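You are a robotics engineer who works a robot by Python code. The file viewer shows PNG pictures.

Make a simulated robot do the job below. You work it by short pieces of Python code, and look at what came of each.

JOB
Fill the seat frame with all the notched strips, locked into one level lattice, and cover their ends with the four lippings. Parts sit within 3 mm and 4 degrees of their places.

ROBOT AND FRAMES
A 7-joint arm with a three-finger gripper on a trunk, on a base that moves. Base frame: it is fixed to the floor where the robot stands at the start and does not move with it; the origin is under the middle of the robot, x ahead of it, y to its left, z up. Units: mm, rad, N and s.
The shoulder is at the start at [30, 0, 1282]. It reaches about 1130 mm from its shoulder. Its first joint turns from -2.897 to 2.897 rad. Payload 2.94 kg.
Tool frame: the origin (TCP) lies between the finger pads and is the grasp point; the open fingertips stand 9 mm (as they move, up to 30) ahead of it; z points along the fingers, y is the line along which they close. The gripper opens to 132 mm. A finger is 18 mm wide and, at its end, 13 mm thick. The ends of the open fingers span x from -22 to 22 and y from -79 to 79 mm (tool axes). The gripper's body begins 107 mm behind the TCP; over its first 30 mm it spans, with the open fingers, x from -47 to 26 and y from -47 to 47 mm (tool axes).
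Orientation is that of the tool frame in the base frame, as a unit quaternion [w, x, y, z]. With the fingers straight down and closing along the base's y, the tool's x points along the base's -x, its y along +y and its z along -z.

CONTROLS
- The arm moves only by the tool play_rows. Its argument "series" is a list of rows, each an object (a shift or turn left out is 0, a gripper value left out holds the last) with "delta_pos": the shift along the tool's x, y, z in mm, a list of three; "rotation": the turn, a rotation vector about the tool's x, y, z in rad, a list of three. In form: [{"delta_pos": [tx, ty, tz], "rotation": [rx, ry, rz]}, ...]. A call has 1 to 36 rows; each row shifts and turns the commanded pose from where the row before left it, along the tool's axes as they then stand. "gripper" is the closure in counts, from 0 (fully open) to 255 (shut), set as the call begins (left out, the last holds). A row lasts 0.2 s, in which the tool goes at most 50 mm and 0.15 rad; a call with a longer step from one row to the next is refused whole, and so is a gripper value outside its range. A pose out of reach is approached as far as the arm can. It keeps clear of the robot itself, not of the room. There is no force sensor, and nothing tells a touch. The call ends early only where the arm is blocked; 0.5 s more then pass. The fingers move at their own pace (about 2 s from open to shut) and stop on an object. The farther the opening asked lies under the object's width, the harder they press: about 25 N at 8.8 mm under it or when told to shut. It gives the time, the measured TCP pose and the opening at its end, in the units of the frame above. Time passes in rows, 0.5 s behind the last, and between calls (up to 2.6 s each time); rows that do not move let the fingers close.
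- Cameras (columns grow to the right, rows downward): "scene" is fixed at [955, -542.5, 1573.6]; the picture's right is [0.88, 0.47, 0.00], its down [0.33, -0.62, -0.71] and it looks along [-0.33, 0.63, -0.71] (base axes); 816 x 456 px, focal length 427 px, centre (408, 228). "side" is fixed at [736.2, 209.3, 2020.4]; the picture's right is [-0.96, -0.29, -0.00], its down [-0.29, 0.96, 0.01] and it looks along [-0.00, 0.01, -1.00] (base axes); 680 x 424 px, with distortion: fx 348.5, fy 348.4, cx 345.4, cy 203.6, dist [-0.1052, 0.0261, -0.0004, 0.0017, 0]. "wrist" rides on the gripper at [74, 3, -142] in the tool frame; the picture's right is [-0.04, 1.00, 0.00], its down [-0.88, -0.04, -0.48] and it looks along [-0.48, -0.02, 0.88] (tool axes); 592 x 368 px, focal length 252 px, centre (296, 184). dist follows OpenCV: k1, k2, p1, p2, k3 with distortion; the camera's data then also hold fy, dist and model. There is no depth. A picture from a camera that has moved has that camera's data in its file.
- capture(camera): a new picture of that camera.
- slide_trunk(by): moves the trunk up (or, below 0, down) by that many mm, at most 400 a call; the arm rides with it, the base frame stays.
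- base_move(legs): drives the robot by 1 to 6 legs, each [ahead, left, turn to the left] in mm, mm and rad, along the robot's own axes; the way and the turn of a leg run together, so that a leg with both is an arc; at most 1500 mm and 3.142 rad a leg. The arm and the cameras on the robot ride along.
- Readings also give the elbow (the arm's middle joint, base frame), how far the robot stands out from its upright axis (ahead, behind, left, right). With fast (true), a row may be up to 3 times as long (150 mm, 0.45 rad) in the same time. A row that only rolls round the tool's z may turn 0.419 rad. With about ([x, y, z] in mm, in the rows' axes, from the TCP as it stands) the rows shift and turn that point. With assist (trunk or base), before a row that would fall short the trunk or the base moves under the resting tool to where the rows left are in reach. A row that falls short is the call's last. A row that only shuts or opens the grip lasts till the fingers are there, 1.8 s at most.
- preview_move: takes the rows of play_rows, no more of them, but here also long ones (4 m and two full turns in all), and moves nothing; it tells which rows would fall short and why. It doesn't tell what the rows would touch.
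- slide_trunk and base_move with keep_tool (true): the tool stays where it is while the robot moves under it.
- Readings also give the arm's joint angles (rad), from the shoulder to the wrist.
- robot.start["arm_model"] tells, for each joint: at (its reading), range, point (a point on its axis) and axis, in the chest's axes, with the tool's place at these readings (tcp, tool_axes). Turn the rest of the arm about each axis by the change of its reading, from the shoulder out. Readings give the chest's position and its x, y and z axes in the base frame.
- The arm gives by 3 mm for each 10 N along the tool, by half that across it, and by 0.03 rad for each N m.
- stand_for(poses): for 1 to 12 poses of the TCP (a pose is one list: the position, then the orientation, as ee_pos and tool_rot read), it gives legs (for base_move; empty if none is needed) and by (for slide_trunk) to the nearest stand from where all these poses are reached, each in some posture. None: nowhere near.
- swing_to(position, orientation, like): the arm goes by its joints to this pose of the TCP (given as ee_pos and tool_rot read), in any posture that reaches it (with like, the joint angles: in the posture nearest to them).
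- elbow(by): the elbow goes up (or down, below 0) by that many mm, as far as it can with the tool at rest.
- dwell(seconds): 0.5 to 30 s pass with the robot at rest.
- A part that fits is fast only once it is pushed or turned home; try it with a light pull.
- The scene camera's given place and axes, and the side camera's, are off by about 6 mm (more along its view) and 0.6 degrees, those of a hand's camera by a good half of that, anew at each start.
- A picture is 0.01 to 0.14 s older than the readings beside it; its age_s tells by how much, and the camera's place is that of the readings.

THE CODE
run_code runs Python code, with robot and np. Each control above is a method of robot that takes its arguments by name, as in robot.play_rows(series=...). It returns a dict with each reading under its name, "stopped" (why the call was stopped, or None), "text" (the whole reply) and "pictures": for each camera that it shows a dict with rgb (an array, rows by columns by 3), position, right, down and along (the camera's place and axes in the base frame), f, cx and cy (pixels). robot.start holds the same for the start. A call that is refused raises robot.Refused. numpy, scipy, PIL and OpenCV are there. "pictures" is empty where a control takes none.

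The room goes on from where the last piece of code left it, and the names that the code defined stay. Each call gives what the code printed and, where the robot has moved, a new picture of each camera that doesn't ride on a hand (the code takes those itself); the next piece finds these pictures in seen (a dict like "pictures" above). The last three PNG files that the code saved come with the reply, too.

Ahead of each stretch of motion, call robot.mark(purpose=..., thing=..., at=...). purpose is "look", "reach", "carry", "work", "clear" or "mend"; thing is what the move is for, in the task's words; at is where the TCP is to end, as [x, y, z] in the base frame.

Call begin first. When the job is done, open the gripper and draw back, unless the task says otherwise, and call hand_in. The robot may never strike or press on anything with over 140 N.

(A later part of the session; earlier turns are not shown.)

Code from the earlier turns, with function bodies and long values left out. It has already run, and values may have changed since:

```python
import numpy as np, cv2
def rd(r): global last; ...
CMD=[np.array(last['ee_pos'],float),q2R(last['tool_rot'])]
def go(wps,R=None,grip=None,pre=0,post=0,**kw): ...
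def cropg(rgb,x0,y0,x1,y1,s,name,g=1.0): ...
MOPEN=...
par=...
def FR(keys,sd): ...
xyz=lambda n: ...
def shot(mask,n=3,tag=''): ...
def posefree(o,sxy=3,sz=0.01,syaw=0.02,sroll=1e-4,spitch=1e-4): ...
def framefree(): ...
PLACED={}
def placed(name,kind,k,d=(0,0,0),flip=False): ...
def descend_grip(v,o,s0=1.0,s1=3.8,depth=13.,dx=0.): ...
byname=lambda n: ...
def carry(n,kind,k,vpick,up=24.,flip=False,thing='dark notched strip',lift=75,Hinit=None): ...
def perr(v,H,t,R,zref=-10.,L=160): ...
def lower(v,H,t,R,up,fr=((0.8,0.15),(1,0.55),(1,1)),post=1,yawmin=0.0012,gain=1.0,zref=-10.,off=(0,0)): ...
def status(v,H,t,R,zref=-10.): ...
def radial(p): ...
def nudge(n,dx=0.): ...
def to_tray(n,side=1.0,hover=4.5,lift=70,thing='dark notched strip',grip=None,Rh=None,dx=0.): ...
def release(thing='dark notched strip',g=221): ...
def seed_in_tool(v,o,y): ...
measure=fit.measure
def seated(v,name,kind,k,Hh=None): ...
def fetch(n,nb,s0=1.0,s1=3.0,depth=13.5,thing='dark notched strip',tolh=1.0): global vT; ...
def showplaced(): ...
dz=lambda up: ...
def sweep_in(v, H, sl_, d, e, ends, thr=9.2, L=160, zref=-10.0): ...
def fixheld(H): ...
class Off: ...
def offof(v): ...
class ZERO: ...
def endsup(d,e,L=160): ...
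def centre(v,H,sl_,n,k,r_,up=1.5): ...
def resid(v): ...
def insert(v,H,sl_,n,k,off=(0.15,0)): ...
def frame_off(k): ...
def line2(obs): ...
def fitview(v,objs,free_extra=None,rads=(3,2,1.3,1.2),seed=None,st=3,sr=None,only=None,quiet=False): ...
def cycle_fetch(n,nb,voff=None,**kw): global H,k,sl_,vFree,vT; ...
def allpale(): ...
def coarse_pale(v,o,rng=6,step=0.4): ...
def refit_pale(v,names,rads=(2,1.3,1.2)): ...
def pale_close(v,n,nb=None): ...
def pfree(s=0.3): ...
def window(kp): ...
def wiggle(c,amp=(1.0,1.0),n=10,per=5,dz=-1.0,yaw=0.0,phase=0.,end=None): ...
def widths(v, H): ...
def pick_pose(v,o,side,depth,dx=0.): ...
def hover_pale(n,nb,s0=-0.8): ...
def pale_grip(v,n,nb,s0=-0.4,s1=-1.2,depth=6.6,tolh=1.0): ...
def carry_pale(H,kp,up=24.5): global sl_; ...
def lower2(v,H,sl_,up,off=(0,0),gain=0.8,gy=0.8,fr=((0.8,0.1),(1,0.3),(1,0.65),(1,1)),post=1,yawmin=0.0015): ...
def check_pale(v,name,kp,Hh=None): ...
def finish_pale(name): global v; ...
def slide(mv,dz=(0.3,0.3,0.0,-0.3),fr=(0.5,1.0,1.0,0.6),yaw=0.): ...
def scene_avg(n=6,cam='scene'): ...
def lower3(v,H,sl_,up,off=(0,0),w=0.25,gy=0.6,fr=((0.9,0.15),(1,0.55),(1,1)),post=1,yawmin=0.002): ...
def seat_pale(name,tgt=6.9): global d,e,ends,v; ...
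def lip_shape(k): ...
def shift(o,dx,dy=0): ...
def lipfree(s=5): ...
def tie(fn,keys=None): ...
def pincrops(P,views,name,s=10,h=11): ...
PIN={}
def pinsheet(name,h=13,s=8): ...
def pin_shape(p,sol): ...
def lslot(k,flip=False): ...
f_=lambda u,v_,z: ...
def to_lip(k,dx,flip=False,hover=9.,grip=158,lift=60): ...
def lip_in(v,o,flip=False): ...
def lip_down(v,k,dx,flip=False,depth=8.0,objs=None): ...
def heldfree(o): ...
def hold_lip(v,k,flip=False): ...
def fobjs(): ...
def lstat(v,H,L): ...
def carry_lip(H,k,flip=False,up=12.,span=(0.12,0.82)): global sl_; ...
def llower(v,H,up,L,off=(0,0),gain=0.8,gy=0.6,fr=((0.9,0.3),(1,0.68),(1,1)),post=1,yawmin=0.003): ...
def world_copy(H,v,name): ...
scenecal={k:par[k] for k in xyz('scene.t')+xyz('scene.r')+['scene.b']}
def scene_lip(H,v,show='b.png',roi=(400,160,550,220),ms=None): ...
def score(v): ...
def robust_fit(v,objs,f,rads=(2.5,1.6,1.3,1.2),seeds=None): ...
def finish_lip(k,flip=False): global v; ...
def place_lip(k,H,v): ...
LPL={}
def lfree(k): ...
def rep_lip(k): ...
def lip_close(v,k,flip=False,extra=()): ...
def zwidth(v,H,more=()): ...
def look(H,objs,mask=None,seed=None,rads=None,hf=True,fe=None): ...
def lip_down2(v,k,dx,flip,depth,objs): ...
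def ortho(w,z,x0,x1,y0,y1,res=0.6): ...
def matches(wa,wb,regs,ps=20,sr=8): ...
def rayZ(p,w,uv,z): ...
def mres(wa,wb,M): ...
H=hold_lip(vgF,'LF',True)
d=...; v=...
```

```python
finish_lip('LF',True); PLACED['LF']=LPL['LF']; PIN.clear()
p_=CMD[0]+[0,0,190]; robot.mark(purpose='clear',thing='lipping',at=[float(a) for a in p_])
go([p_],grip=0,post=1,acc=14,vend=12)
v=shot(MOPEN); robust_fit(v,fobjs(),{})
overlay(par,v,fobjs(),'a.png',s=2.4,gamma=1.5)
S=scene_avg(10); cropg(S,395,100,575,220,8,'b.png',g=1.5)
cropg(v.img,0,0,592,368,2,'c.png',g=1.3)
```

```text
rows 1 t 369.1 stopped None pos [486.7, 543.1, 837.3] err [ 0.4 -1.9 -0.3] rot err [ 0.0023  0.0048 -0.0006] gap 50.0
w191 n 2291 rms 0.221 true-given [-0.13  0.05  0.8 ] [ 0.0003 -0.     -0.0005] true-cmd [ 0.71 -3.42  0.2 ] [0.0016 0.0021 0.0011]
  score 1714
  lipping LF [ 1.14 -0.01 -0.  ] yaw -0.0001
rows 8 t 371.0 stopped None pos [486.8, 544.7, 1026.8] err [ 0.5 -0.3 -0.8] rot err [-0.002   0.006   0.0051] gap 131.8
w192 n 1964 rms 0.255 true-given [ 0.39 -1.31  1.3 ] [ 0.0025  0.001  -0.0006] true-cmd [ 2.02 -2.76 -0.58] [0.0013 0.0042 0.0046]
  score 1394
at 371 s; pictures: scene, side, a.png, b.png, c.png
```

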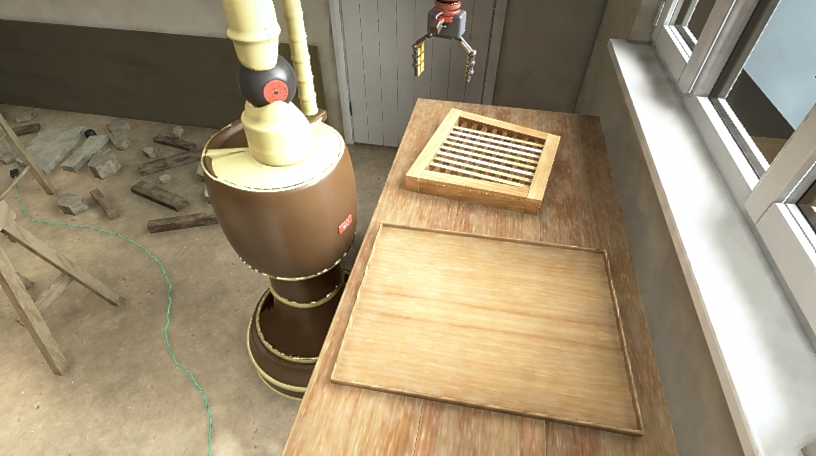

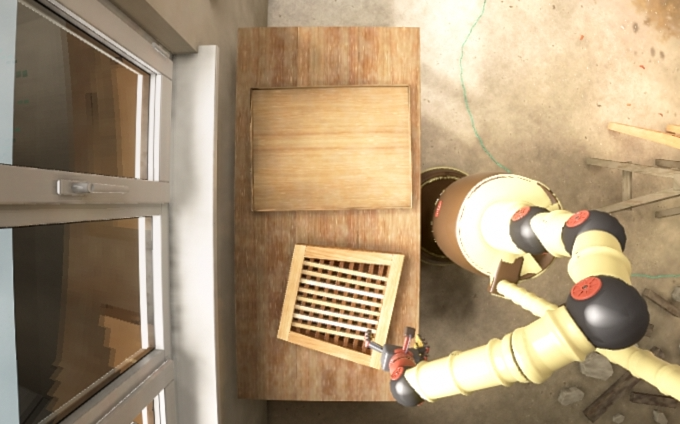

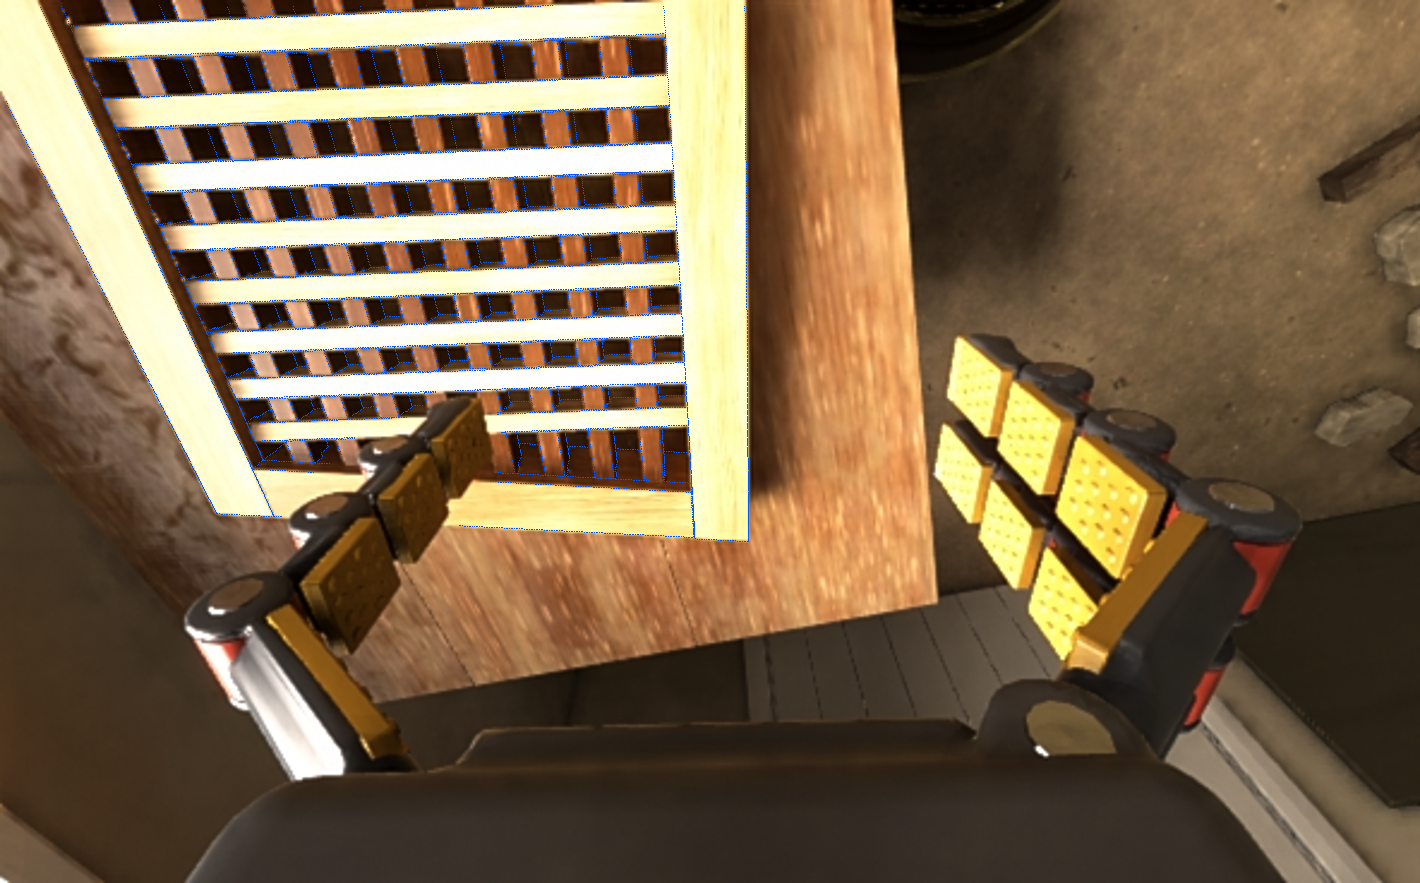

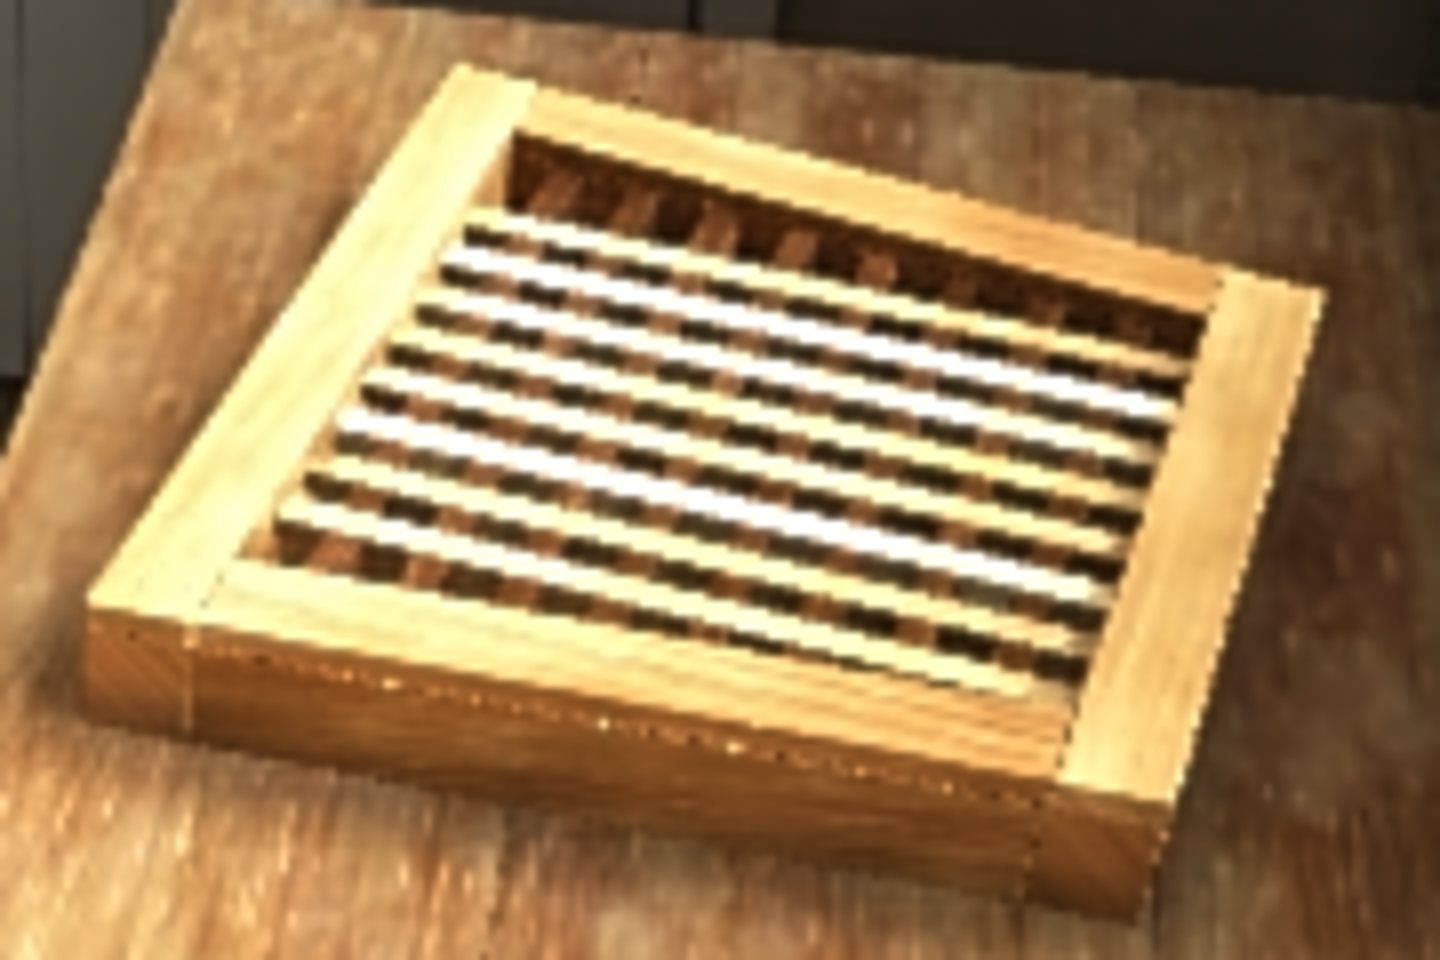

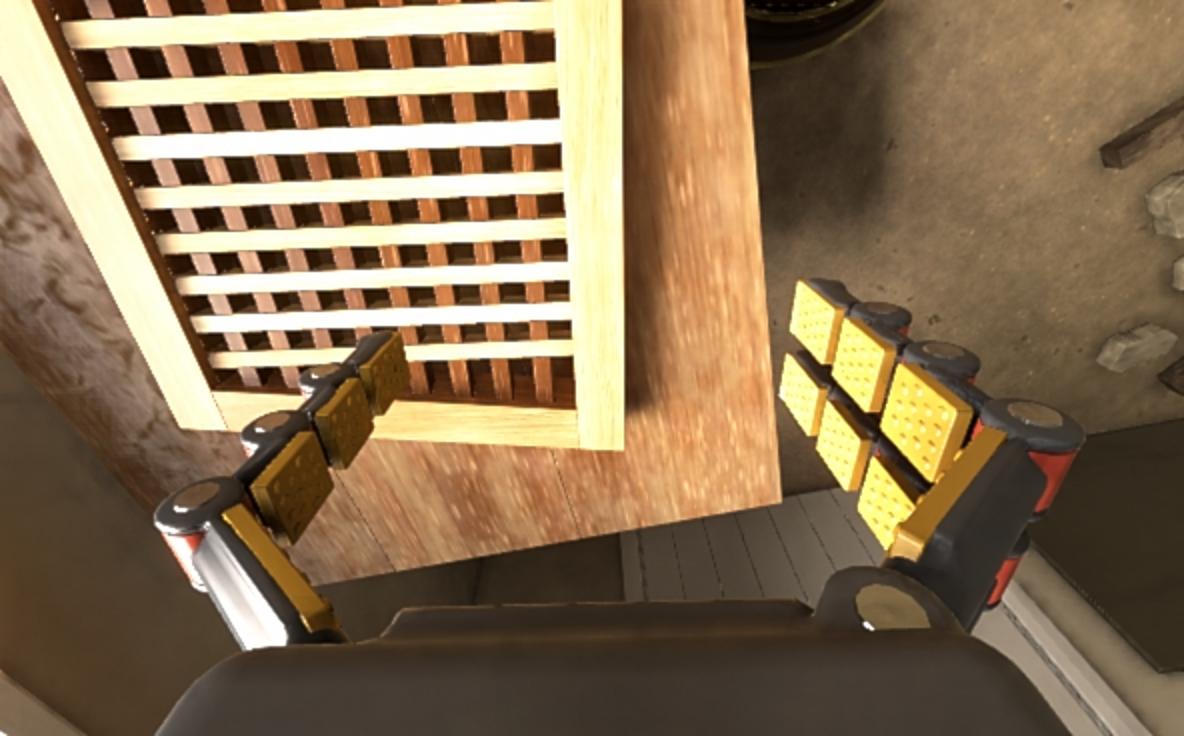

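```python
c=dict(robot.capture(camera='scene')['pictures']['scene']); c['rgb']=S.astype(np.float32); S2=View('s2',c,'scene'); par.update(scenecal)
fr={**FR(xyz('scene.t'),0.5),**FR(xyz('scene.r'),0.0005),**FR(xyz(v.name+'.t'),1),**FR(xyz(v.name+'.r'),0.002)}
for n_,o in PLACED.items(): fr.update(posefree(o,1.0,1.0,0.005))
for rad in (1.6,1.2):
    G=measure(Dflt(par),v,fobjs(),rad=rad,sub=2)+measure(Dflt(par),S2,fobjs(),rad=1.0,sub=2,clear=2.0); sd,k_,s=solve(par,G,fr,iters=2)
print(k_,s); showplaced()
for k in LPL: rep_lip(k)
print(last['finger_gap'],last['ee_pos'])
```

```text
4221 0.1888569025235212
    D1 along 0.03 across -0.20 z 0.37 yaw -0.0006
    D2 along -0.21 across -0.28 z -0.02 yaw -0.0006
    D3 along -0.61 across 0.20 z -0.15 yaw -0.0006
    D4 along -1.00 across -0.41 z 0.26 yaw -0.0012
    D5 along 0.97 across -0.32 z 0.59 yaw -0.0005
    D6 along -0.77 across -0.29 z 0.08 yaw -0.0012
    D7 along -0.45 across -0.01 z -0.12 yaw -0.0005
    D8 along 0.24 across -0.35 z 0.30 yaw -0.0000
    P8 along 0.24 across -0.15 z 0.36 yaw 0.0027
    P7 along 0.51 across 0.03 z 0.40 yaw 0.0011
    P6 along 0.04 across -0.10 z 0.19 yaw 0.0027
    P5 along 0.13 across -0.19 z 0.46 yaw 0.0010
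    P4 along 0.11 across -0.04 z 0.32 yaw 0.0014
    P3 along 0.29 across 0.09 z 0.24 yaw 0.0002
    P2 along 0.05 across -0.08 z 0.25 yaw 0.0002
    P1 along -0.00 across -0.00 z 0.29 yaw 0.0010
  lipping L1 [0.96 0.27 0.25] yaw 0.0016
  lipping L2 [ 1.84 -0.43  0.05] yaw 0.0016
  lipping LB [ 0.25 -0.08 -0.63] yaw -0.0016
  lipping LF [ 0.16 -0.09 -0.49] yaw -0.0004
131.8 [486.8, 544.7, 1026.8]
at 371 s; pictures: none, as the robot has not moved
```

Request:
hand_in()

```text
Handed in.
```

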